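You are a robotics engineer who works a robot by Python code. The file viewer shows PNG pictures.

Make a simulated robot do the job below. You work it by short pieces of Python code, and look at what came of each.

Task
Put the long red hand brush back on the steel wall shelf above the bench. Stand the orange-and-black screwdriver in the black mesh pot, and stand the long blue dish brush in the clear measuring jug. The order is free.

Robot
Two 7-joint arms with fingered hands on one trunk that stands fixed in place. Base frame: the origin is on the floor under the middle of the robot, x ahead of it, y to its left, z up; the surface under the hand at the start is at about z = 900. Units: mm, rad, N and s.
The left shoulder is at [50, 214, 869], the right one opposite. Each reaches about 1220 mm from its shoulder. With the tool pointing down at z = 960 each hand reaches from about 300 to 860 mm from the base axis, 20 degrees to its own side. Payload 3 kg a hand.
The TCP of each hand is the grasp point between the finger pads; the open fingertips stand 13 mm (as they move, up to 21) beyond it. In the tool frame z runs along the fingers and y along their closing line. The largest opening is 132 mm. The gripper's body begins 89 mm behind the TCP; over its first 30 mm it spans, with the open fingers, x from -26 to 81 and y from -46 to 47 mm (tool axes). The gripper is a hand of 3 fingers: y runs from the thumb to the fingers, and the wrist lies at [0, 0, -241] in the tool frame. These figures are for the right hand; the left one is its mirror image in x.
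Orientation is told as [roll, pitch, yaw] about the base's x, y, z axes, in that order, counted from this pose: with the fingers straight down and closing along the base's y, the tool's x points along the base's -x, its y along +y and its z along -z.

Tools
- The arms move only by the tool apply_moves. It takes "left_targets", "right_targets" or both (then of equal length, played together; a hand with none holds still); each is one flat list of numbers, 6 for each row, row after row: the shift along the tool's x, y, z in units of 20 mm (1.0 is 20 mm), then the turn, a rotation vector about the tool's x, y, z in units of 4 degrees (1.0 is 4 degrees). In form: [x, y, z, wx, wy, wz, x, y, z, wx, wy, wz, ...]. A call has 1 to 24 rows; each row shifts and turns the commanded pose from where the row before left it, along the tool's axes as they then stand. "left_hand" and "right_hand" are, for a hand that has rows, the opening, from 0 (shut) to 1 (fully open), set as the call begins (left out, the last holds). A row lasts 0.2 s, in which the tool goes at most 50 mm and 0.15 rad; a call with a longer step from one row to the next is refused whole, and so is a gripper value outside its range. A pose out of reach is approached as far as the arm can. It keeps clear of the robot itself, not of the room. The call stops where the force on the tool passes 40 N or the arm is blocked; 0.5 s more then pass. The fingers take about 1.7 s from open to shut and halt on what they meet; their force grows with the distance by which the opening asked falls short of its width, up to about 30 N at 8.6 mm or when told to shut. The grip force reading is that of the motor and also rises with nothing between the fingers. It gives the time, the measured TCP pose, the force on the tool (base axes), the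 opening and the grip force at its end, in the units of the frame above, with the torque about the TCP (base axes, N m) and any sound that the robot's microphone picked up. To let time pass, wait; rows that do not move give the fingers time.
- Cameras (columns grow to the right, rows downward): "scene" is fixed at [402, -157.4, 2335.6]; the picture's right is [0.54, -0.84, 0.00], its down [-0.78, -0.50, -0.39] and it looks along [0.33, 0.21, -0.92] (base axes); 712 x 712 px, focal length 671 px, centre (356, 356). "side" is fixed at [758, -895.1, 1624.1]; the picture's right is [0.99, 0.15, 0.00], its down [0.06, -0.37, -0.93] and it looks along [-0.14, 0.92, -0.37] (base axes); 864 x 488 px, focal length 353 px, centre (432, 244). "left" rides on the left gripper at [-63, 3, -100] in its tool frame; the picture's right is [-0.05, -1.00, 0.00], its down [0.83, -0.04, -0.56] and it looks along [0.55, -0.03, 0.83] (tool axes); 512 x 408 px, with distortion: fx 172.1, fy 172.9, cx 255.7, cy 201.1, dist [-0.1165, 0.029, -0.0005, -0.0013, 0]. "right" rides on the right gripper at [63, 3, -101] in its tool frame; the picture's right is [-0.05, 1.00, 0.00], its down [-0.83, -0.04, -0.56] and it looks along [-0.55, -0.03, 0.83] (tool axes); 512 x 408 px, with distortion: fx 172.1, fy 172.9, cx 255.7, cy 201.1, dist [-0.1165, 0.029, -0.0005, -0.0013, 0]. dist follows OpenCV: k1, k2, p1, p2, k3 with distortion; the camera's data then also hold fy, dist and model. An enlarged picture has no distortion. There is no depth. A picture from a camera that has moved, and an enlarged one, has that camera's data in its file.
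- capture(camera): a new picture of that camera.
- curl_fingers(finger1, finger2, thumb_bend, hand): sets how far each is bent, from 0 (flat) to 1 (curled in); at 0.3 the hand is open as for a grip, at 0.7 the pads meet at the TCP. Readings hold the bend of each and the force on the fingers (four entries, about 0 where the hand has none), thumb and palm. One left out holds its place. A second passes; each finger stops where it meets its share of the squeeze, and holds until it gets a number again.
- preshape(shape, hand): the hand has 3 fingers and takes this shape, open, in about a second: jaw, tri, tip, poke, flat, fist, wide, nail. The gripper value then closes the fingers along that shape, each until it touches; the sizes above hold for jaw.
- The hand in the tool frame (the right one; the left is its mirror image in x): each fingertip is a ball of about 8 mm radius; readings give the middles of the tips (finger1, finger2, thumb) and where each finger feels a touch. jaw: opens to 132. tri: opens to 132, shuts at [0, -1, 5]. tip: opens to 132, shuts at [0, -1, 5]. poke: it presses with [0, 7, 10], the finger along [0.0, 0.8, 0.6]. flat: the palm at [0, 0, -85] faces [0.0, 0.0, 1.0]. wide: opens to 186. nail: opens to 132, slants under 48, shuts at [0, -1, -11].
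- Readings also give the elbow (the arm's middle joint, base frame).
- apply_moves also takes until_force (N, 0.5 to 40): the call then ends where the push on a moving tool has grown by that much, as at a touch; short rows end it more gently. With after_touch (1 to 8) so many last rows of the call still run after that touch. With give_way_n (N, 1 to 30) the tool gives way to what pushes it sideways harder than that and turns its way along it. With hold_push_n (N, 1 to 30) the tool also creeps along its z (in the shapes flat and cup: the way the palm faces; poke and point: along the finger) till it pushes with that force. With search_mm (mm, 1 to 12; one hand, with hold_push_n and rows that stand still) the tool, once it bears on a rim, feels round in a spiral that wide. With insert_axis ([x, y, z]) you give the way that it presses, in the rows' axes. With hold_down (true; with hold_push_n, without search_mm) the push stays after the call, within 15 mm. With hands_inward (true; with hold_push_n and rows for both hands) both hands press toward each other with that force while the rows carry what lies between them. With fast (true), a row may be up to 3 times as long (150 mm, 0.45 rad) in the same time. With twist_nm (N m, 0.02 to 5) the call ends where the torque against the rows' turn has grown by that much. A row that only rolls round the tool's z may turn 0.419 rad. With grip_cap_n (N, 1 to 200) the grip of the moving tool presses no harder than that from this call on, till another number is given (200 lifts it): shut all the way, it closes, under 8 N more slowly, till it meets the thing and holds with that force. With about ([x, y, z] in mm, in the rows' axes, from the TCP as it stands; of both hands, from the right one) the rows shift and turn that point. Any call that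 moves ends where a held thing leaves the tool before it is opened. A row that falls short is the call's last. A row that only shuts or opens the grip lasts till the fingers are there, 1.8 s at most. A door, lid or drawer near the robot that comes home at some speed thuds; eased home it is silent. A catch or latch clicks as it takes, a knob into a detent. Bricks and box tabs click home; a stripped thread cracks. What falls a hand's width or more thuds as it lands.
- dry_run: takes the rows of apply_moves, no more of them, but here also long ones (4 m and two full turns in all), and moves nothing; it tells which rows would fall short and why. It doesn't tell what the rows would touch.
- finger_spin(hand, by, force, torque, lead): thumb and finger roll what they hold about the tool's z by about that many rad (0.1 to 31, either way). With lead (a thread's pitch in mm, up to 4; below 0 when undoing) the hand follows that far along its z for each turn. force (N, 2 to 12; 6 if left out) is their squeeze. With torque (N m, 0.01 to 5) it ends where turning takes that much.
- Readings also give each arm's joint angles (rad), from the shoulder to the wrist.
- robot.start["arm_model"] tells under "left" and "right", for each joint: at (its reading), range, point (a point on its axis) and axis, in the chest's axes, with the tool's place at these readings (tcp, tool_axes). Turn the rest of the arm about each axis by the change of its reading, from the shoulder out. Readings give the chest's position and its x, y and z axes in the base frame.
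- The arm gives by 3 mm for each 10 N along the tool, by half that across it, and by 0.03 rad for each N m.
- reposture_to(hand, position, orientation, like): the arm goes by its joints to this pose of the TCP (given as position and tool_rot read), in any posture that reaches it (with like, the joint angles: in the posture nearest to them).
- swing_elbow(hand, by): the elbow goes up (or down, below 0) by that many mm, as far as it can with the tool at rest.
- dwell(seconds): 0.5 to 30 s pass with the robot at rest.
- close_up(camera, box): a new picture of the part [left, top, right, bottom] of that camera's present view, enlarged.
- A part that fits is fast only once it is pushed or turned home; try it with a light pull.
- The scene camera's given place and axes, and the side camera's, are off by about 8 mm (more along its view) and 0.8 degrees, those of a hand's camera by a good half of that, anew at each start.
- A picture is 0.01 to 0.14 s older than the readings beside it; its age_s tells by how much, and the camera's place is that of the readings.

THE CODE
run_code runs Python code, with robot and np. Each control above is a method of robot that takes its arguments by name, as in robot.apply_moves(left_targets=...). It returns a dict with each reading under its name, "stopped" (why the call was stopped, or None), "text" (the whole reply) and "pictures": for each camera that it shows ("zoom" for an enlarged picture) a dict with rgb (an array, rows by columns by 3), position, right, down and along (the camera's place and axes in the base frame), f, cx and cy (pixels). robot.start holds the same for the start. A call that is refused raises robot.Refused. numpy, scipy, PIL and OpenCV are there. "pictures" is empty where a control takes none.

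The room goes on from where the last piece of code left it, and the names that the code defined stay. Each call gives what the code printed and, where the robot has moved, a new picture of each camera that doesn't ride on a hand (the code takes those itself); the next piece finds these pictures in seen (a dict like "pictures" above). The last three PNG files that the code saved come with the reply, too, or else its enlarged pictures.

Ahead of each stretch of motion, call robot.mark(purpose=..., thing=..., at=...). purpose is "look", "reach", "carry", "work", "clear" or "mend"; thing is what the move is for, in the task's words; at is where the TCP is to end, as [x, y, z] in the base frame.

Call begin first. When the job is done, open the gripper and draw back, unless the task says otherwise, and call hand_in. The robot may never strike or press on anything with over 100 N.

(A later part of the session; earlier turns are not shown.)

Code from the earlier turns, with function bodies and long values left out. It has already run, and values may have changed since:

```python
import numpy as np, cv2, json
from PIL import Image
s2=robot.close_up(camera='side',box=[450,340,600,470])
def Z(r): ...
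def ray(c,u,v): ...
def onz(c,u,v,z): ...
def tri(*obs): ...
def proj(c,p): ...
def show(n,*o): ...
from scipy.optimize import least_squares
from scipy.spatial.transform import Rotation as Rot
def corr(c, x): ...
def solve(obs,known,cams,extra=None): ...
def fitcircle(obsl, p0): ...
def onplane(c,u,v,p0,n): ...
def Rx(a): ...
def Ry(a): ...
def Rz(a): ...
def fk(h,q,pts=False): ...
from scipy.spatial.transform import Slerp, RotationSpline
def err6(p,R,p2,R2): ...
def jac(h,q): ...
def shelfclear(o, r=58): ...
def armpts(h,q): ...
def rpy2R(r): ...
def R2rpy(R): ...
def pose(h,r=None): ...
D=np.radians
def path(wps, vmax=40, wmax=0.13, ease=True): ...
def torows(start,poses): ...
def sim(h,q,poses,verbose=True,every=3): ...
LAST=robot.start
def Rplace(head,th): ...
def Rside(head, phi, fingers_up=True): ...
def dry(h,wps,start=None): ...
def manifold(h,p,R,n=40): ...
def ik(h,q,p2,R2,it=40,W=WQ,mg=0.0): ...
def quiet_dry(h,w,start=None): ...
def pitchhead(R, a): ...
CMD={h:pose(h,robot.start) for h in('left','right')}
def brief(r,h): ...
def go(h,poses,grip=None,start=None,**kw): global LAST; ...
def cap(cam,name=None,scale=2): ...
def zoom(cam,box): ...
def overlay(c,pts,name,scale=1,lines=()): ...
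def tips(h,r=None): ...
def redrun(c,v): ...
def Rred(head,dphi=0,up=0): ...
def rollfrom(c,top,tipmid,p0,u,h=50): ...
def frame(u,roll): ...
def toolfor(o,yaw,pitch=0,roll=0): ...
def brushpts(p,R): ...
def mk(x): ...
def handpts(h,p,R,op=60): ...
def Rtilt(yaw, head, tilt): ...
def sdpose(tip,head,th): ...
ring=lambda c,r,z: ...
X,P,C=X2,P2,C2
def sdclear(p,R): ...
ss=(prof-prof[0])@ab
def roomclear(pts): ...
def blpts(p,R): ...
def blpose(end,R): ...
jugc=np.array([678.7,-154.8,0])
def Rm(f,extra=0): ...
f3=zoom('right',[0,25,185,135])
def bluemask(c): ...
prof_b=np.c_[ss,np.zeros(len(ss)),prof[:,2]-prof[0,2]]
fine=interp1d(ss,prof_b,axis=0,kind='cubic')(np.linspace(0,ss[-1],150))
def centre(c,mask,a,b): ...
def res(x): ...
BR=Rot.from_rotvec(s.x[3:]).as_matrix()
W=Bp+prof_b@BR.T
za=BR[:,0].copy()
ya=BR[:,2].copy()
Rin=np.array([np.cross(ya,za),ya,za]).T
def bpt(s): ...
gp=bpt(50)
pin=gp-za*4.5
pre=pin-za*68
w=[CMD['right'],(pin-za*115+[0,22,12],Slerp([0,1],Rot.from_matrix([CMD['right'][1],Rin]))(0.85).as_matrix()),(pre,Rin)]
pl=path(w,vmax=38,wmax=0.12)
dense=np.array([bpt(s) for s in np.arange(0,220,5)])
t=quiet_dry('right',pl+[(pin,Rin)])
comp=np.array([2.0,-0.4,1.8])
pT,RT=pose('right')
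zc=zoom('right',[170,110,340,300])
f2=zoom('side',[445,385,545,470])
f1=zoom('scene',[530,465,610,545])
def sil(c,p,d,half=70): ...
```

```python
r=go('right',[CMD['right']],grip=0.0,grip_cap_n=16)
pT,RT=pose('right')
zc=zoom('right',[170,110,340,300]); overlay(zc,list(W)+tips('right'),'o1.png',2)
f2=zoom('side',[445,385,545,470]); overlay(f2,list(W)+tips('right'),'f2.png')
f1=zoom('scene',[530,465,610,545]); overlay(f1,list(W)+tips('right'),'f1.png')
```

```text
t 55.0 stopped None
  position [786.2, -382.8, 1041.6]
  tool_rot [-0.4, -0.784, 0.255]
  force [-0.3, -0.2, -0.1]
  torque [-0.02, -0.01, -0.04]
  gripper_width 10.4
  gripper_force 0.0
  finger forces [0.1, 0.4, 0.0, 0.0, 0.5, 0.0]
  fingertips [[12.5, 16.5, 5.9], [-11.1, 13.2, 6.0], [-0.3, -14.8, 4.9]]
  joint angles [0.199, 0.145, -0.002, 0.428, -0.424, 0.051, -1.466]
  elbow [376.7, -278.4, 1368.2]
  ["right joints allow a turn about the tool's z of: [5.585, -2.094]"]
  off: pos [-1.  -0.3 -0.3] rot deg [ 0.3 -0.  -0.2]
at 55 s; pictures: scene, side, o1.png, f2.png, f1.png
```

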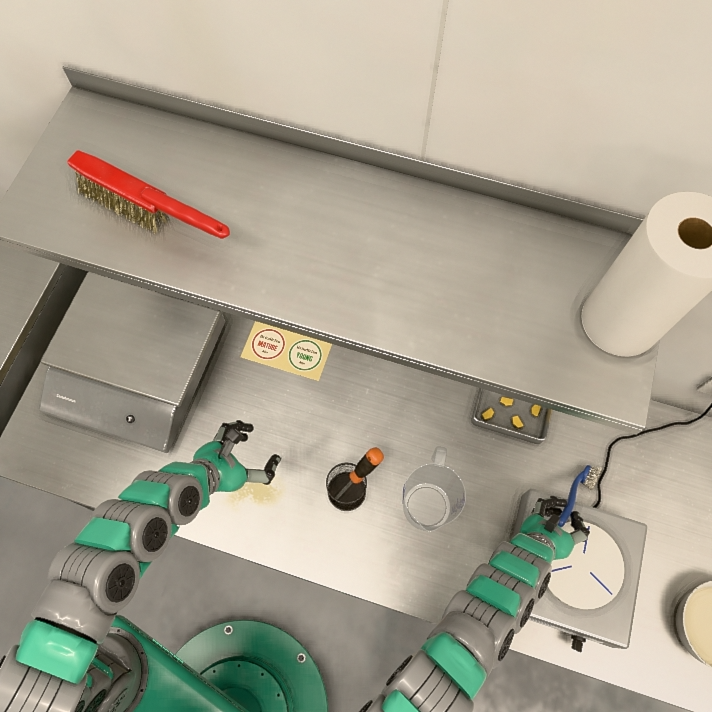

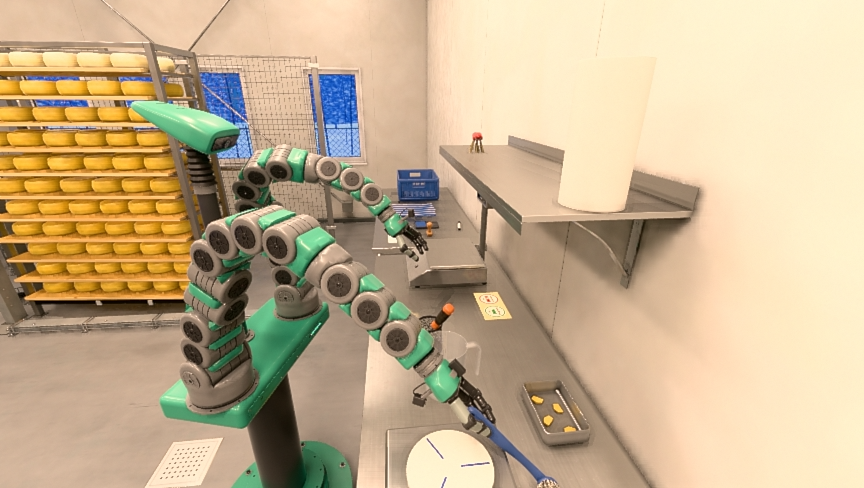

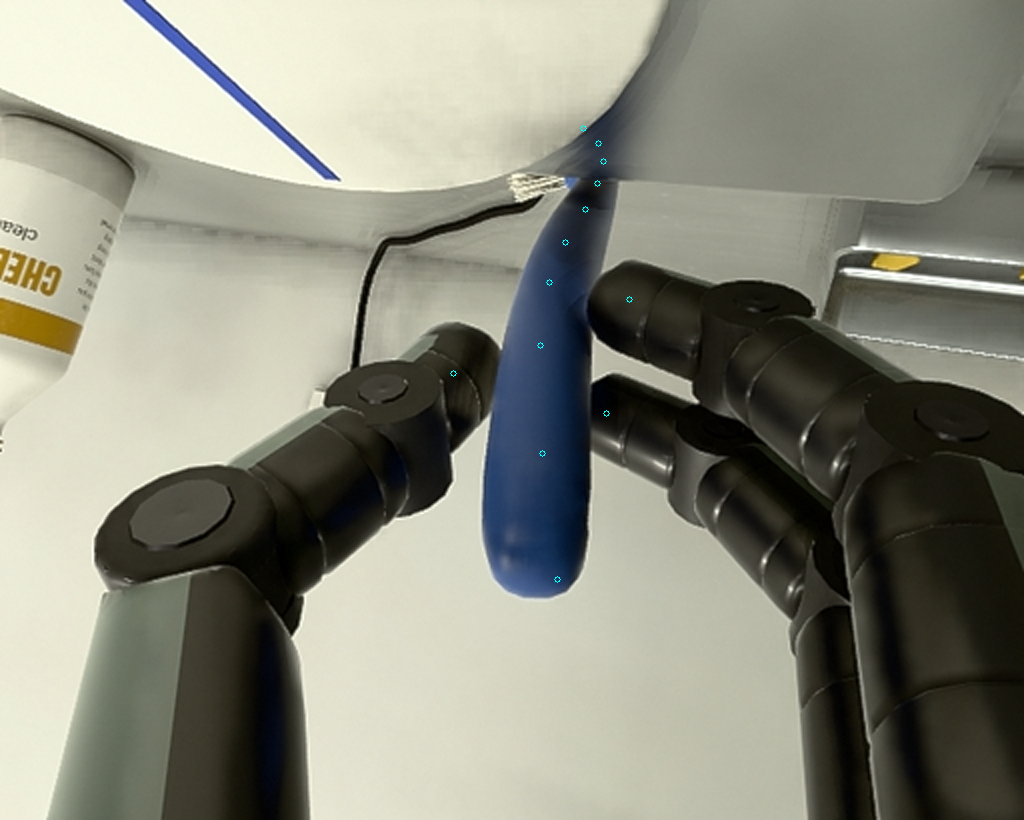

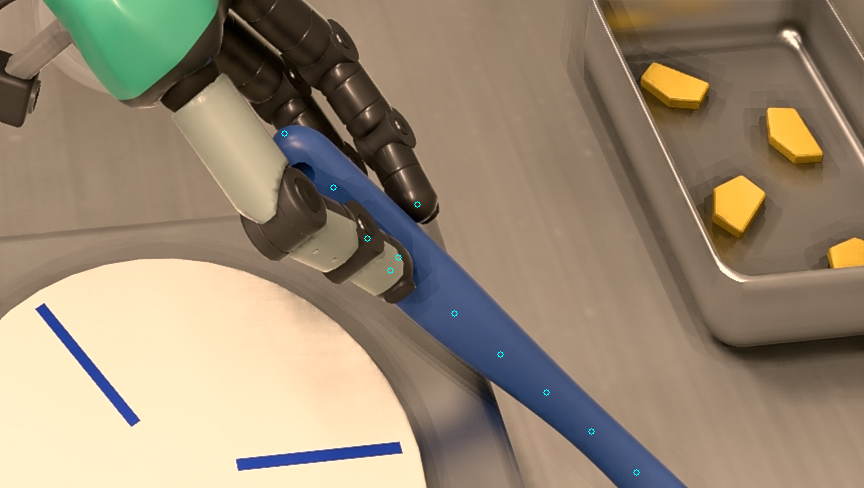

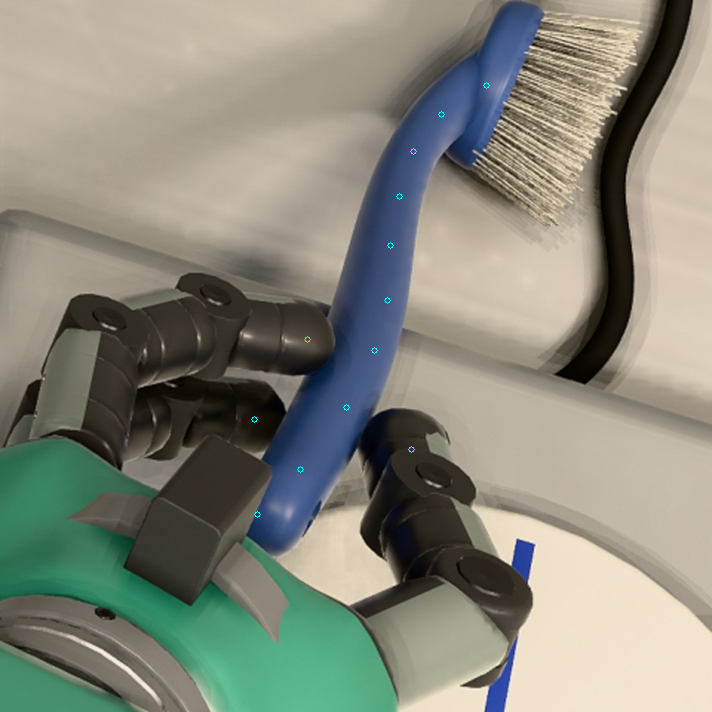

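```python
r=robot.dwell(seconds=0.7); LAST=r; brief(r,'right')
pT,RT=pose('right')
zc=zoom('right',[170,110,340,300]); overlay(zc,list(W)+tips('right'),'o1.png',2)
f2=zoom('side',[445,385,545,470]); overlay(f2,list(W)+tips('right'),'f2.png')
f1=zoom('scene',[530,465,610,545]); overlay(f1,list(W)+tips('right'),'f1.png')
```

```text
t 55.7 stopped None
  position [786.4, -382.8, 1041.5]
  tool_rot [-0.4, -0.783, 0.257]
  force [0.5, 0.3, 0.0]
  torque [0.02, 0.02, 0.0]
  gripper_width 9.9
  gripper_force 11.4
  finger forces [4.6, 3.4, 0.0, 0.0, 8.1, 0.0]
  fingertips [[12.8, 14.8, 5.0], [-11.9, 11.4, 4.6], [0.0, -12.3, 4.3]]
  joint angles [0.199, 0.145, 0.0, 0.428, -0.424, 0.051, -1.468]
  elbow [376.7, -278.4, 1368.2]
  []
at 56 s; pictures: scene, side, o1.png, f2.png, f1.png
```

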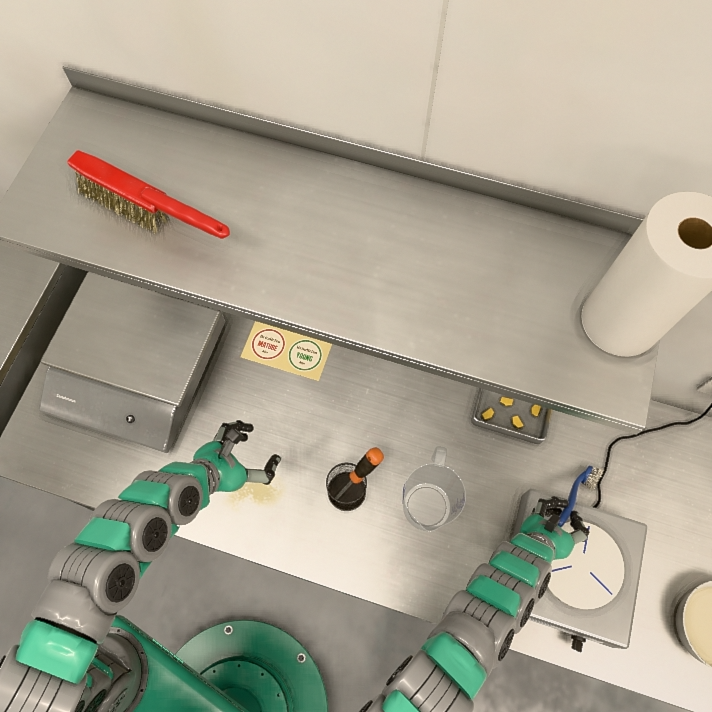

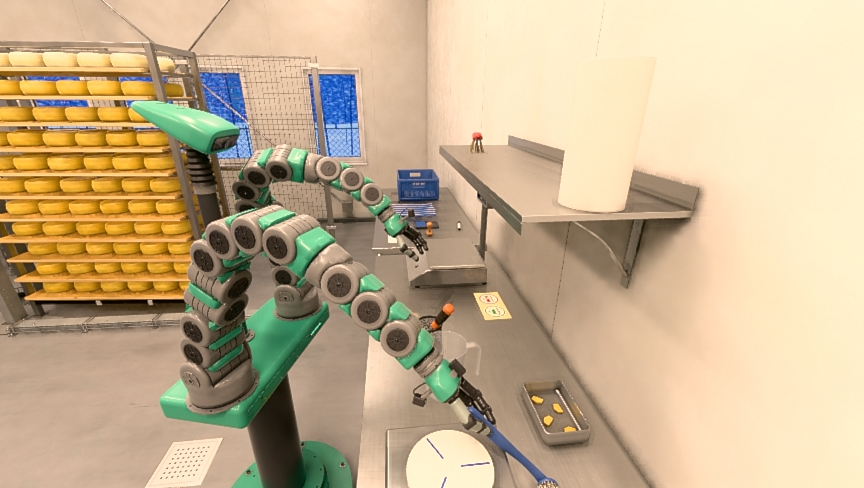

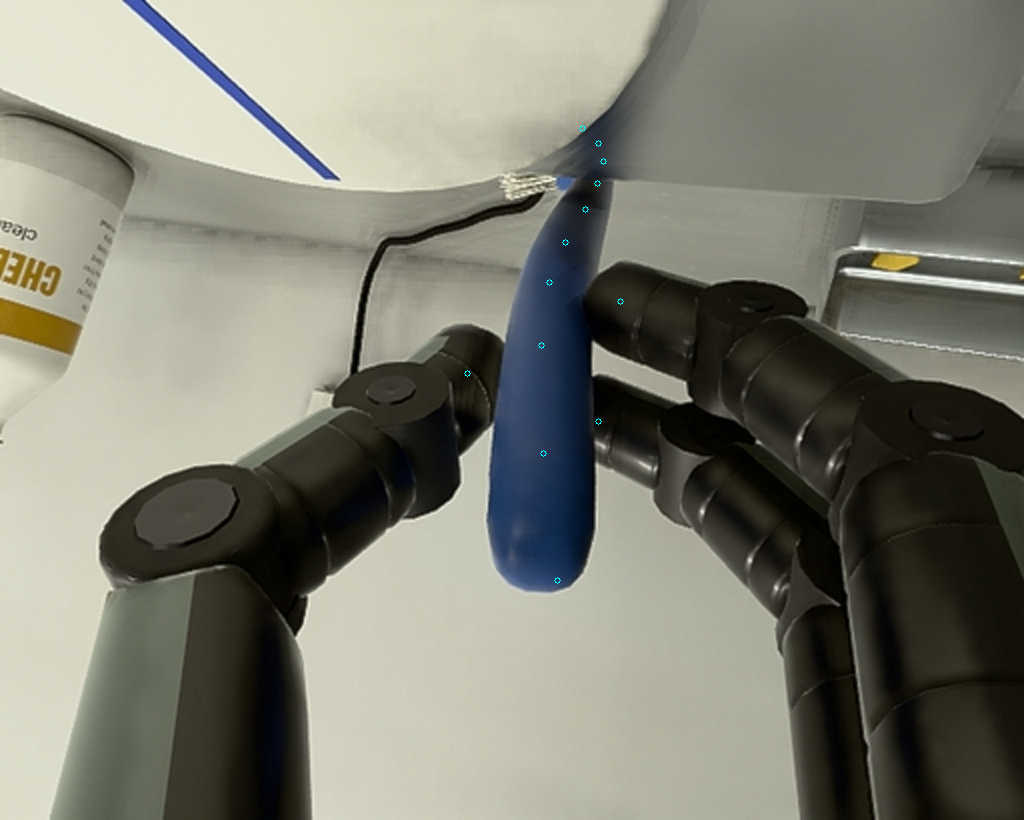

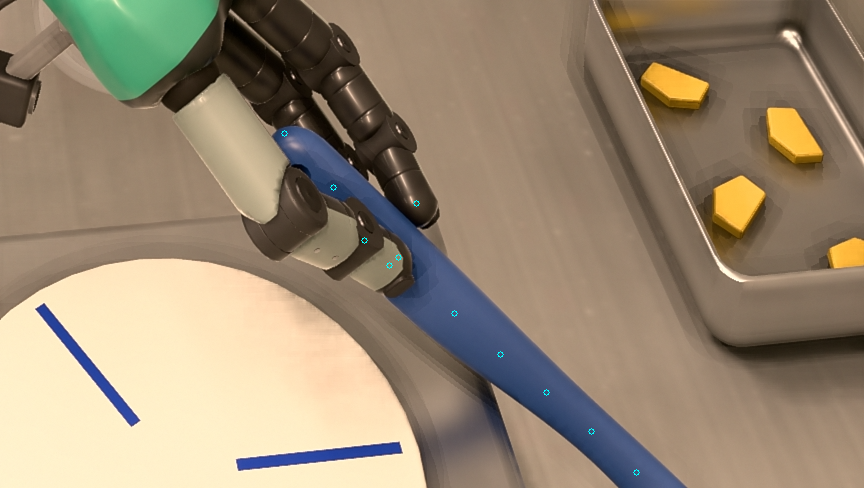

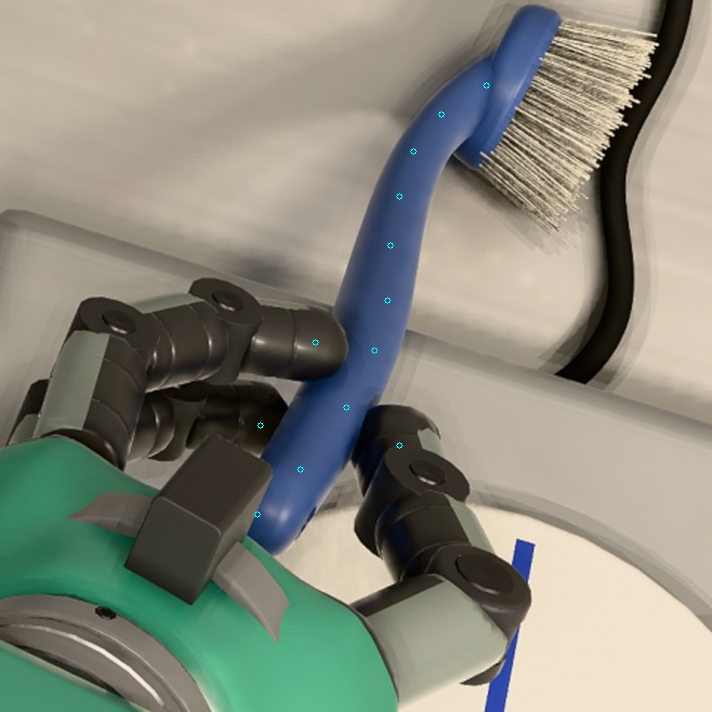

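```python
zprev=zc
robot.mark(purpose='mend',thing='long blue dish brush',at=[float(v) for v in CMD['right'][0]+[0,4,36]])
p,R=CMD['right']
r=go('right',path([(p,R),(p+[0,4,36],R)],vmax=12))
pT2,RT2=pose('right'); Wt=(W-pT)@RT; W2=pT2+Wt@RT2.T
zc=zoom('right',[170,110,340,300]); Image.fromarray(np.hstack([zprev['rgb'],zc['rgb']])).save('cmp.png')
f2=zoom('side',[445,375,585,488]); overlay(f2,list(W2)+tips('right'),'f2.png')
f1=zoom('scene',[530,455,620,545]); overlay(f1,list(W2)+tips('right'),'f1.png')
```

```text
t 57.1 stopped None
  position [786.9, -380.1, 1077.6]
  tool_rot [-0.4, -0.782, 0.256]
  force [-0.2, -0.1, -1.1]
  torque [0.02, 0.04, -0.01]
  gripper_width 9.7
  gripper_force 16.5
  finger forces [8.4, 6.1, 0.0, 0.0, 14.0, 0.1]
  fingertips [[12.8, 14.8, 5.0], [-12.0, 9.9, 4.7], [0.4, -12.3, 4.3]]
  joint angles [0.161, 0.134, 0.031, 0.41, -0.442, 0.087, -1.496]
  elbow [363.0, -278.3, 1382.9]
  ["right joints allow a turn about the tool's z of: [5.411, -1.92]"]
  off: pos [-0.3 -1.6 -0.3] rot deg [ 0.3  0.1 -0.1]
at 57 s; pictures: scene, side, cmp.png, f2.png, f1.png
```

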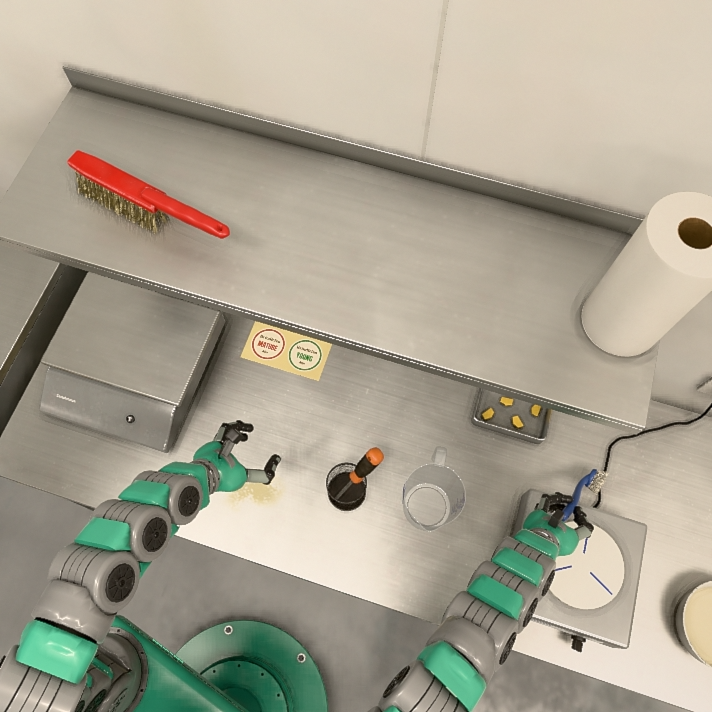

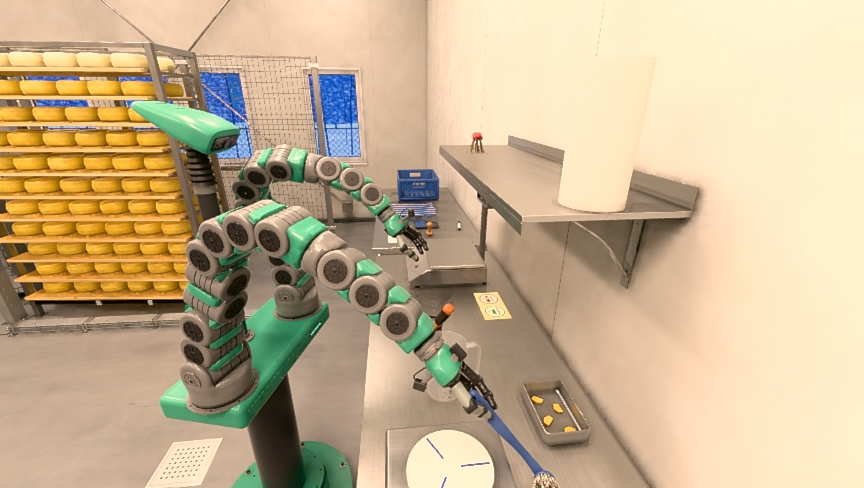

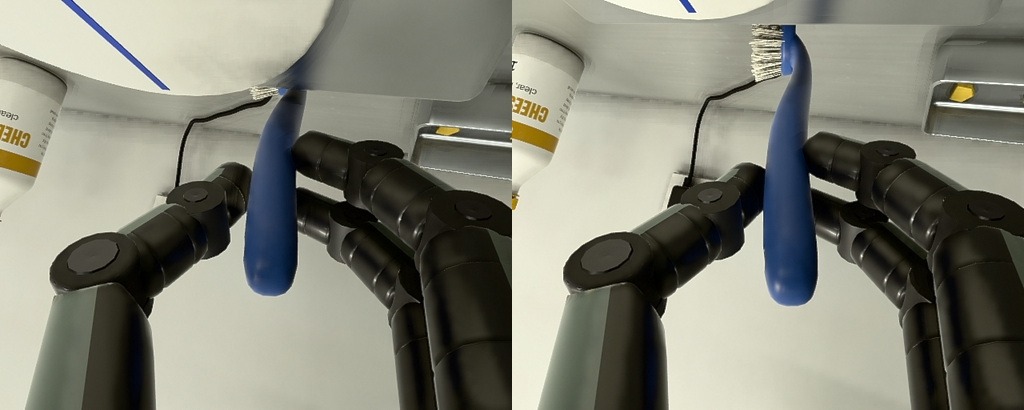

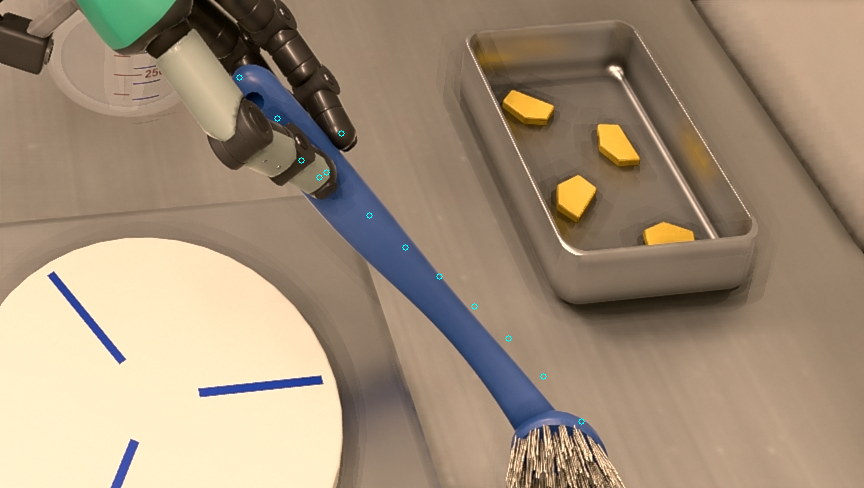

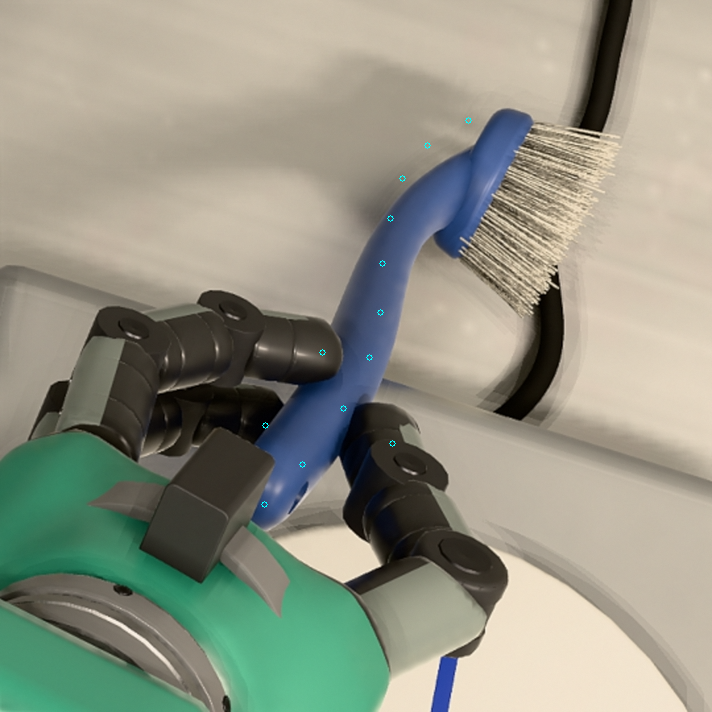

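```python
zprev=zc
r=robot.dwell(seconds=2.5); LAST=r; brief(r,'right'); print(r['right_bend'])
zc=zoom('right',[170,110,340,300]); Image.fromarray(np.hstack([zprev['rgb'],zc['rgb']])).save('cmp.png')
f2=zoom('side',[445,375,585,488]); overlay(f2,list(W2)+tips('right'),'f2.png')
f1=zoom('scene',[530,455,620,545]); overlay(f1,list(W2)+tips('right'),'f1.png')
```

```text
t 59.6 stopped None
  position [786.8, -380.1, 1077.3]
  tool_rot [-0.4, -0.782, 0.256]
  force [-1.2, 0.0, -0.4]
  torque [0.02, 0.06, 0.0]
  gripper_width 9.7
  gripper_force 16.1
  finger forces [8.4, 5.9, 0.1, 0.0, 14.0, 0.0]
  fingertips [[12.8, 14.8, 5.0], [-12.0, 9.9, 4.7], [0.4, -12.3, 4.3]]
  joint angles [0.161, 0.134, 0.031, 0.41, -0.442, 0.087, -1.496]
  elbow [363.0, -278.3, 1382.9]
  []
[0.66, 0.69, 0.68]
at 60 s; pictures: scene, side, cmp.png, f2.png, f1.png
```

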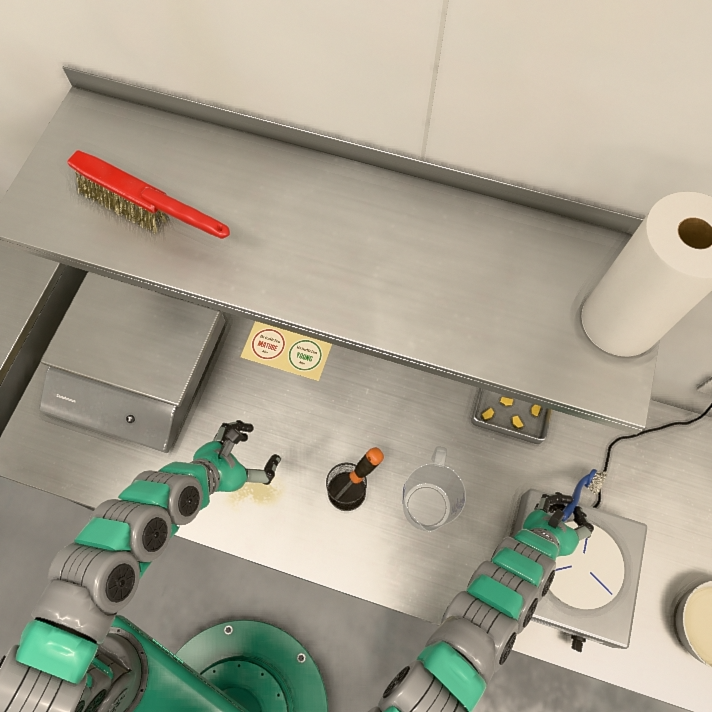

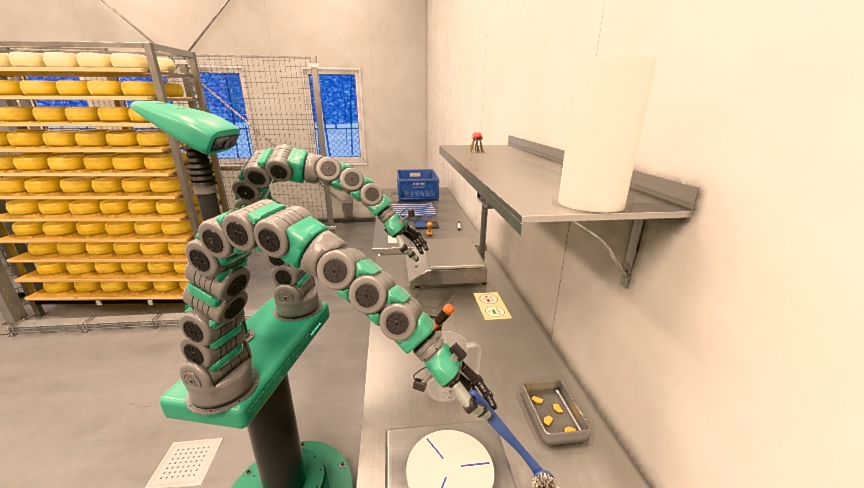

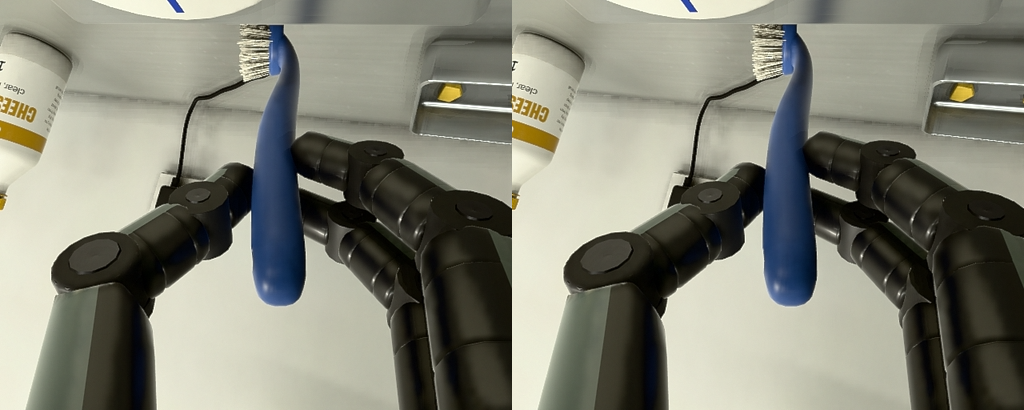

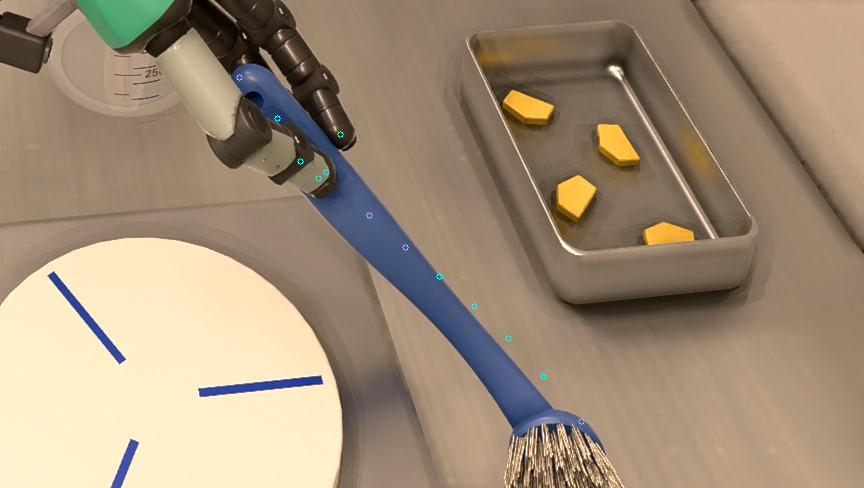

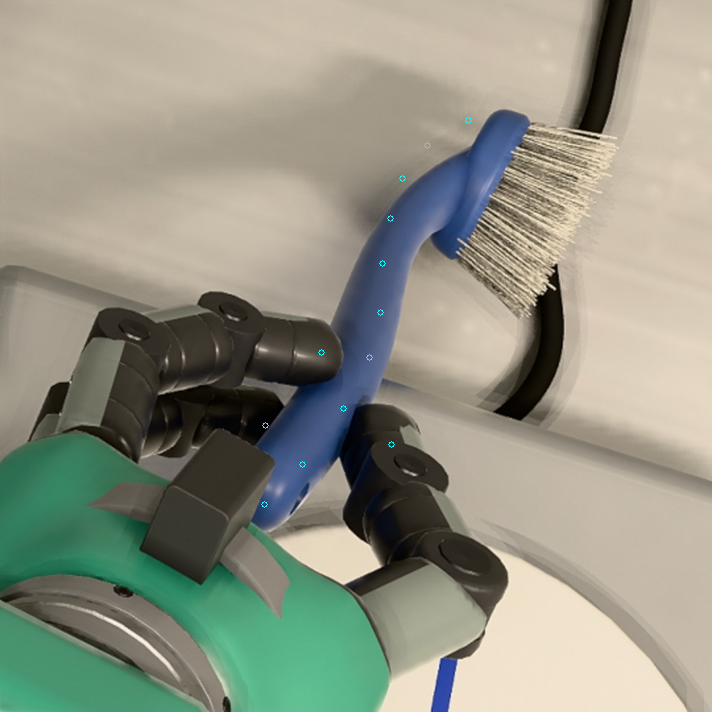

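```python
pT,RT=pose('right')
head_b=np.array([[222+r_*np.cos(a),r_*np.sin(a),h_] for r_,h_ in ((21.5,22),(21.5,14),(29,-9)) for a in np.linspace(0,2*np.pi,16,endpoint=False)])
def fitbrush(pk,ptobs,x0):
    def res(x):
        R=Rot.from_rotvec(x[3:]).as_matrix(); Wf=x[:3]+fine@R.T; r=[]
        for c,uv in pk:
            o,d=ray(c,*uv); r.append(np.linalg.norm(np.cross(Wf-o,d),axis=1).min())
        for c,uv,pb_,wt in ptobs:
            o,d=ray(c,*uv); r+=list(wt*np.cross(x[:3]+R@np.array(pb_)-o,d))
        return np.array(r)
    s=least_squares(res,x0,diff_step=1e-4,x_scale=[5,5,5,.03,.03,.03]); print(np.round(s.fun,1)); return s.x
pk=[(f2,x) for x in ((362,224),(405,272),(450,321),(490,366),(525,410))]+[(f1,x) for x in ((300,460),(362,355),(376,300),(395,245),(425,198))]
pto=[(f1,(484,183),[222,0,18],0.7),(f1,(573,228),[222,0,-9],0.7),(f2,(256,100),[10,0,-7],0.7),(f1,(301,499),[10,0,-7],0.7),(f2,(557,443),[222,0,18],0.3)]
xb=fitbrush(pk,pto,np.r_[W2[0],Rot.from_matrix(BR).as_rotvec()])
def intool(xb,pT,RT):
    Rw=Rot.from_rotvec(xb[3:]).as_matrix(); return RT.T@(xb[:3]-pT),RT.T@Rw
bo,bR=intool(xb,pT,RT); print(bo,np.round(bR,2).tolist())
def bw(pts,p,R): return p+(bo+np.atleast_2d(pts)@bR.T)@R.T
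overlay(f1,list(bw(prof_b,pT,RT))+list(bw(head_b,pT,RT)),'f1.png'); overlay(f2,list(bw(prof_b,pT,RT))+list(bw(head_b,pT,RT)),'f2.png')
HC=np.array([222,0,5.]); print('head centre',bw(HC,pT,RT),'in tool',bo+bR@HC,'lowest',bw(head_b,pT,RT)[:,2].min())
def Rhang(head,lean):
    # brush chord (grip -> head centre) leans by 'lean' from straight down toward heading 'head'; bristles to the right side
    a_t=bo+bR@HC-np.array([0,0,4.5]); a_t/=np.linalg.norm(a_t); y_t=bR[:,2]-a_t*(bR[:,2]@a_t); y_t/=np.linalg.norm(y_t)
    a=np.array([np.cos(D(head))*np.sin(D(lean)),np.sin(D(head))*np.sin(D(lean)),-np.cos(D(lean))]); y=np.array([-np.sin(D(head)),np.cos(D(head)),0])
    return np.array([np.cross(y,a),y,a]).T@np.array([np.cross(y_t,a_t),y_t,a_t])
def hpose(hc,R): return (np.array(hc,float)-R@(bo+bR@HC),R)
HB=0; hb=np.array([np.cos(D(HB)),np.sin(D(HB)),0])
Rh=Rhang(HB,20); sl=Slerp([0,1],Rot.from_matrix([CMD['right'][1],Rh]))
hc0=bw(HC,*CMD['right'])[0]
w=[CMD['right'],hpose(hc0+[-22,22,65],sl(0.25).as_matrix()),hpose([790,-275,1085],sl(0.65).as_matrix()),hpose(jugc+hb*2+[0,0,1100],Rh)]
plc=path(w,vmax=30,wmax=0.08)
q=sim('right',LAST['right_joint angles'],plc,every=2)
for i,x in enumerate(plc): print(i,bw(HC,*x)[0],'brush',roomclear(np.vstack([bw(head_b,*x),bw(prof_b,*x)])),'hand',min(roomclear(handpts('right',*x,15)).values()))
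fin=hpose(jugc+hb*6+[0,0,932],Rhang(HB,22))
print(quiet_dry('right',plc+[fin])); print(fin[0],fin[1][:,2].round(2).tolist())
```

```text
[ 0.6  0.2  0.4  0.3  0.4  0.5  1.8  0.2  1.3  0.1 -0.7 -0.7 -0.1  0.9
  0.5  0.2  0.3 -0.1 -0.1 -0.5  0.2 -0.2  1.7 -0.   0.3]
[  1.6   4.1 -44.5] [[0.07, 0.99, 0.09], [-0.04, -0.09, 1.0], [1.0, -0.07, 0.03]]
head centre [[ 904.1 -420.1  949.8]] in tool [ 16.5   0.6 177. ] lowest 923.6778599021577
0 [ 786.9 -378.  1091.3] [0.14, 0.13, 0.05, 0.4, -0.44, 0.11, -1.52] err 0.0 0.0 shelf 196 elbow [ 361.2 -284.2 1390.8]
2 [ 780.4 -368.2 1145.2] [0.06, 0.13, 0.1, 0.34, -0.38, 0.21, -1.62] err 0.0 0.0 shelf 149 elbow [ 349.1 -287.9 1415. ]
4 [ 761.7 -338.7 1192.6] [0.01, 0.12, 0.1, 0.29, -0.31, 0.3, -1.63] err 0.0 0.0 shelf 118 elbow [ 336.6 -272.8 1438.4]
6 [ 734.  -296.1 1223.9] [-0.04, 0.11, 0.08, 0.28, -0.26, 0.36, -1.57] err 0.0 0.0 shelf 105 elbow [ 318.1 -249.7 1457.8]
8 [ 701.7 -250.5 1245. ] [-0.09, 0.09, 0.06, 0.26, -0.22, 0.41, -1.51] err 0.0 0.0 shelf 106 elbow [ 298.4 -227.5 1473.2]
10 [ 665.1 -205.6 1259.7] [-0.13, 0.08, 0.04, 0.26, -0.18, 0.45, -1.43] err 0.0 0.0 shelf 118 elbow [ 277.  -208.2 1485.8]
12 [ 628.6 -164.6 1266.6] [-0.18, 0.07, 0.02, 0.26, -0.14, 0.48, -1.35] err 0.0 0.0 shelf 135 elbow [ 255.  -192.2 1494.9]
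13 [ 619.5 -154.7 1266.9] [-0.19, 0.06, 0.02, 0.26, -0.12, 0.49, -1.33] err 0.0 0.0 shelf 140 elbow [ 249.3 -188.5 1496.7]
rows 14 min shelf clear 104
0 [ 902.5 -417.2  962.1] brush {'jug': 179, 'jh': 234, 'tt': 17, 'tray': 106, 'sd': 339} hand 60
1 [ 896.6 -411.7  983.1] brush {'jug': 189, 'jh': 242, 'tt': 26, 'tray': 108, 'sd': 340} hand 86
2 [ 887.2 -401.8 1007.1] brush {'jug': 199, 'jh': 246, 'tt': 20, 'tray': 110, 'sd': 341} hand 115
3 [ 874.3 -386.6 1028.6] brush {'jug': 195, 'jh': 235, 'tt': 16, 'tray': 112, 'sd': 339} hand 141
4 [ 858.4 -365.6 1045.9] brush {'jug': 178, 'jh': 216, 'tt': 20, 'tray': 117, 'sd': 329} hand 163
5 [ 841.2 -342.1 1059.9] brush {'jug': 158, 'jh': 194, 'tt': 28, 'tray': 128, 'sd': 305} hand 179
6 [ 822.9 -317.4 1071.4] brush {'jug': 133, 'jh': 170, 'tt': 36, 'tray': 143, 'sd': 279} hand 177
7 [ 803.4 -291.8 1080.6] brush {'jug': 103, 'jh': 142, 'tt': 45, 'tray': 158, 'sd': 252} hand 178
8 [ 782.1 -265.5 1087.1] brush {'jug': 73, 'jh': 114, 'tt': 58, 'tray': 172, 'sd': 223} hand 182
9 [ 759.5 -239.3 1092.5] brush {'jug': 46, 'jh': 87, 'tt': 82, 'tray': 186, 'sd': 194} hand 189
10 [ 736.3 -213.5 1097. ] brush {'jug': 30, 'jh': 64, 'tt': 108, 'tray': 200, 'sd': 164} hand 196
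11 [ 712.4 -187.9 1099.8] brush {'jug': 26, 'jh': 50, 'tt': 137, 'tray': 215, 'sd': 136} hand 201
12 [ 691.7 -166.2 1100.4] brush {'jug': 26, 'jh': 50, 'tt': 161, 'tray': 226, 'sd': 113} hand 204
13 [ 680.7 -154.8 1100. ] brush {'jug': 26, 'jh': 54, 'tt': 174, 'tray': 233, 'sd': 102} hand 204
every row is in reach
[ 617.7 -154.7 1096.7] [0.46, -0.01, -0.89]
at 60 s; pictures: scene, side, f1.png, f2.png
```

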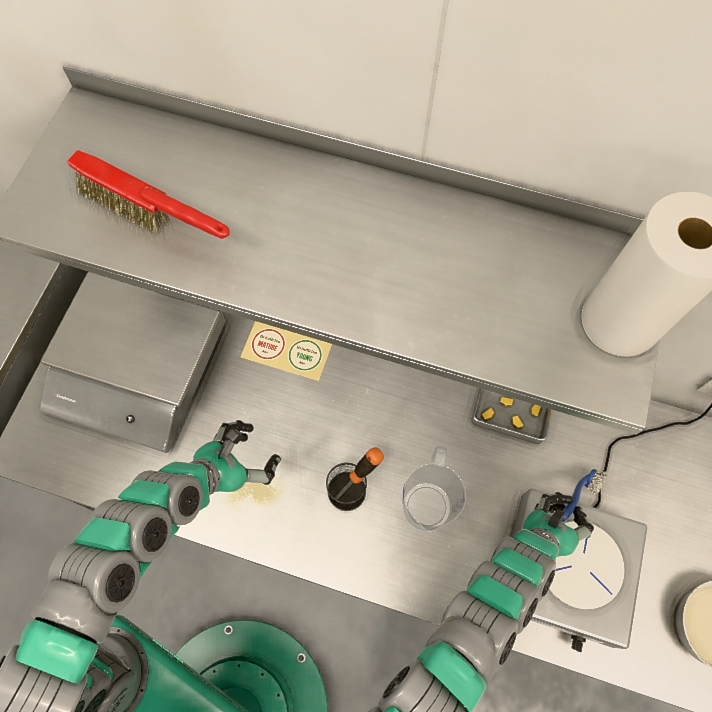

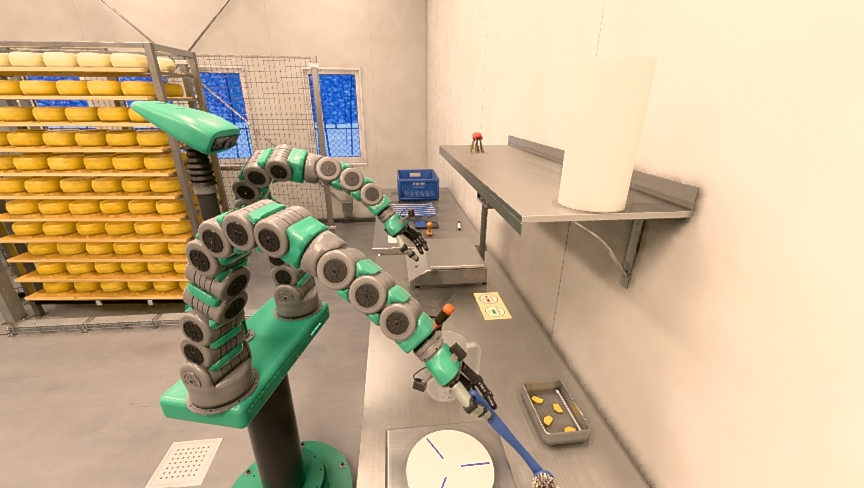

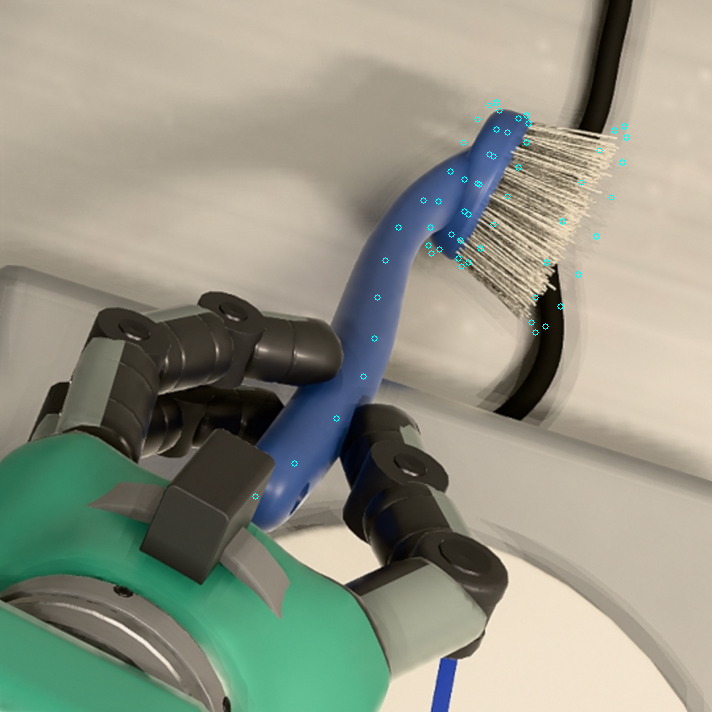

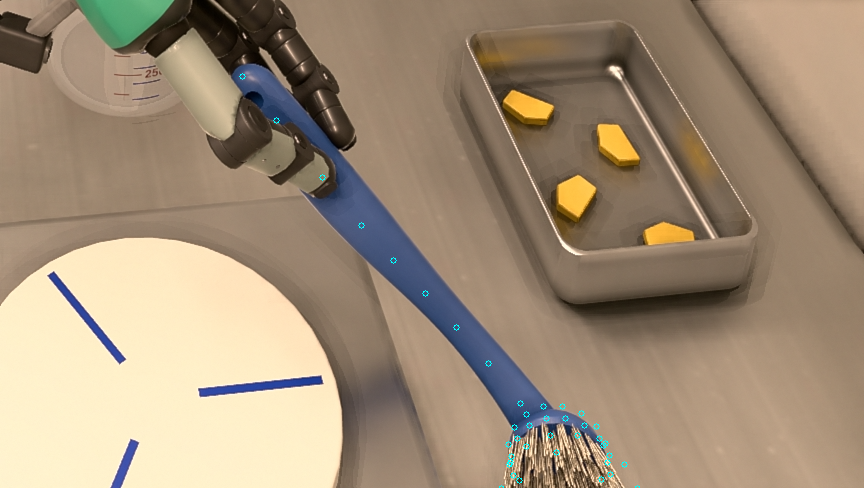

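```python
robot.mark(purpose='carry',thing='long blue dish brush',at=[float(v) for v in fin[0]])
zprev=zc
r=go('right',plc)
pT,RT=pose('right')
zc=zoom('right',[170,110,340,300]); Image.fromarray(np.hstack([zprev['rgb'],zc['rgb']])).save('cmp.png')
f3=zoom('right',[165,40,365,230]); overlay(f3,list(bw(prof_b,pT,RT))+list(bw(head_b,pT,RT)),'f3.png',2,lines=[ring(jugc,58.9,1044.2),ring(jugc,48.8,903)])
f2=zoom('side',[385,255,515,410]); overlay(f2,list(bw(prof_b,pT,RT))+list(bw(head_b,pT,RT)),'f2.png',1,lines=[ring(jugc,58.9,1044.2),ring(jugc,48.8,903)])
```

```text
t 62.9 stopped None
  position [619.2, -155.0, 1269.8]
  tool_rot [0.029, -0.449, -0.095]
  force [-0.8, 0.7, 0.1]
  torque [0.01, 0.04, 0.0]
  gripper_width 9.6
  gripper_force 15.7
  finger forces [8.5, 6.0, 0.1, 0.0, 13.8, 0.1]
  fingertips [[12.8, 14.8, 5.0], [-12.0, 9.9, 4.7], [-0.1, -12.1, 3.1]]
  joint angles [-0.237, 0.061, 0.045, 0.264, -0.187, 0.489, -1.306]
  elbow [249.0, -192.9, 1494.5]
  ["right joints allow a turn about the tool's z of: [4.538, -1.745]"]
  off: pos [-0.3 -0.3  2.9] rot deg [ 0.  -0.3 -0.1]
at 63 s; pictures: scene, side, cmp.png, f3.png, f2.png
```

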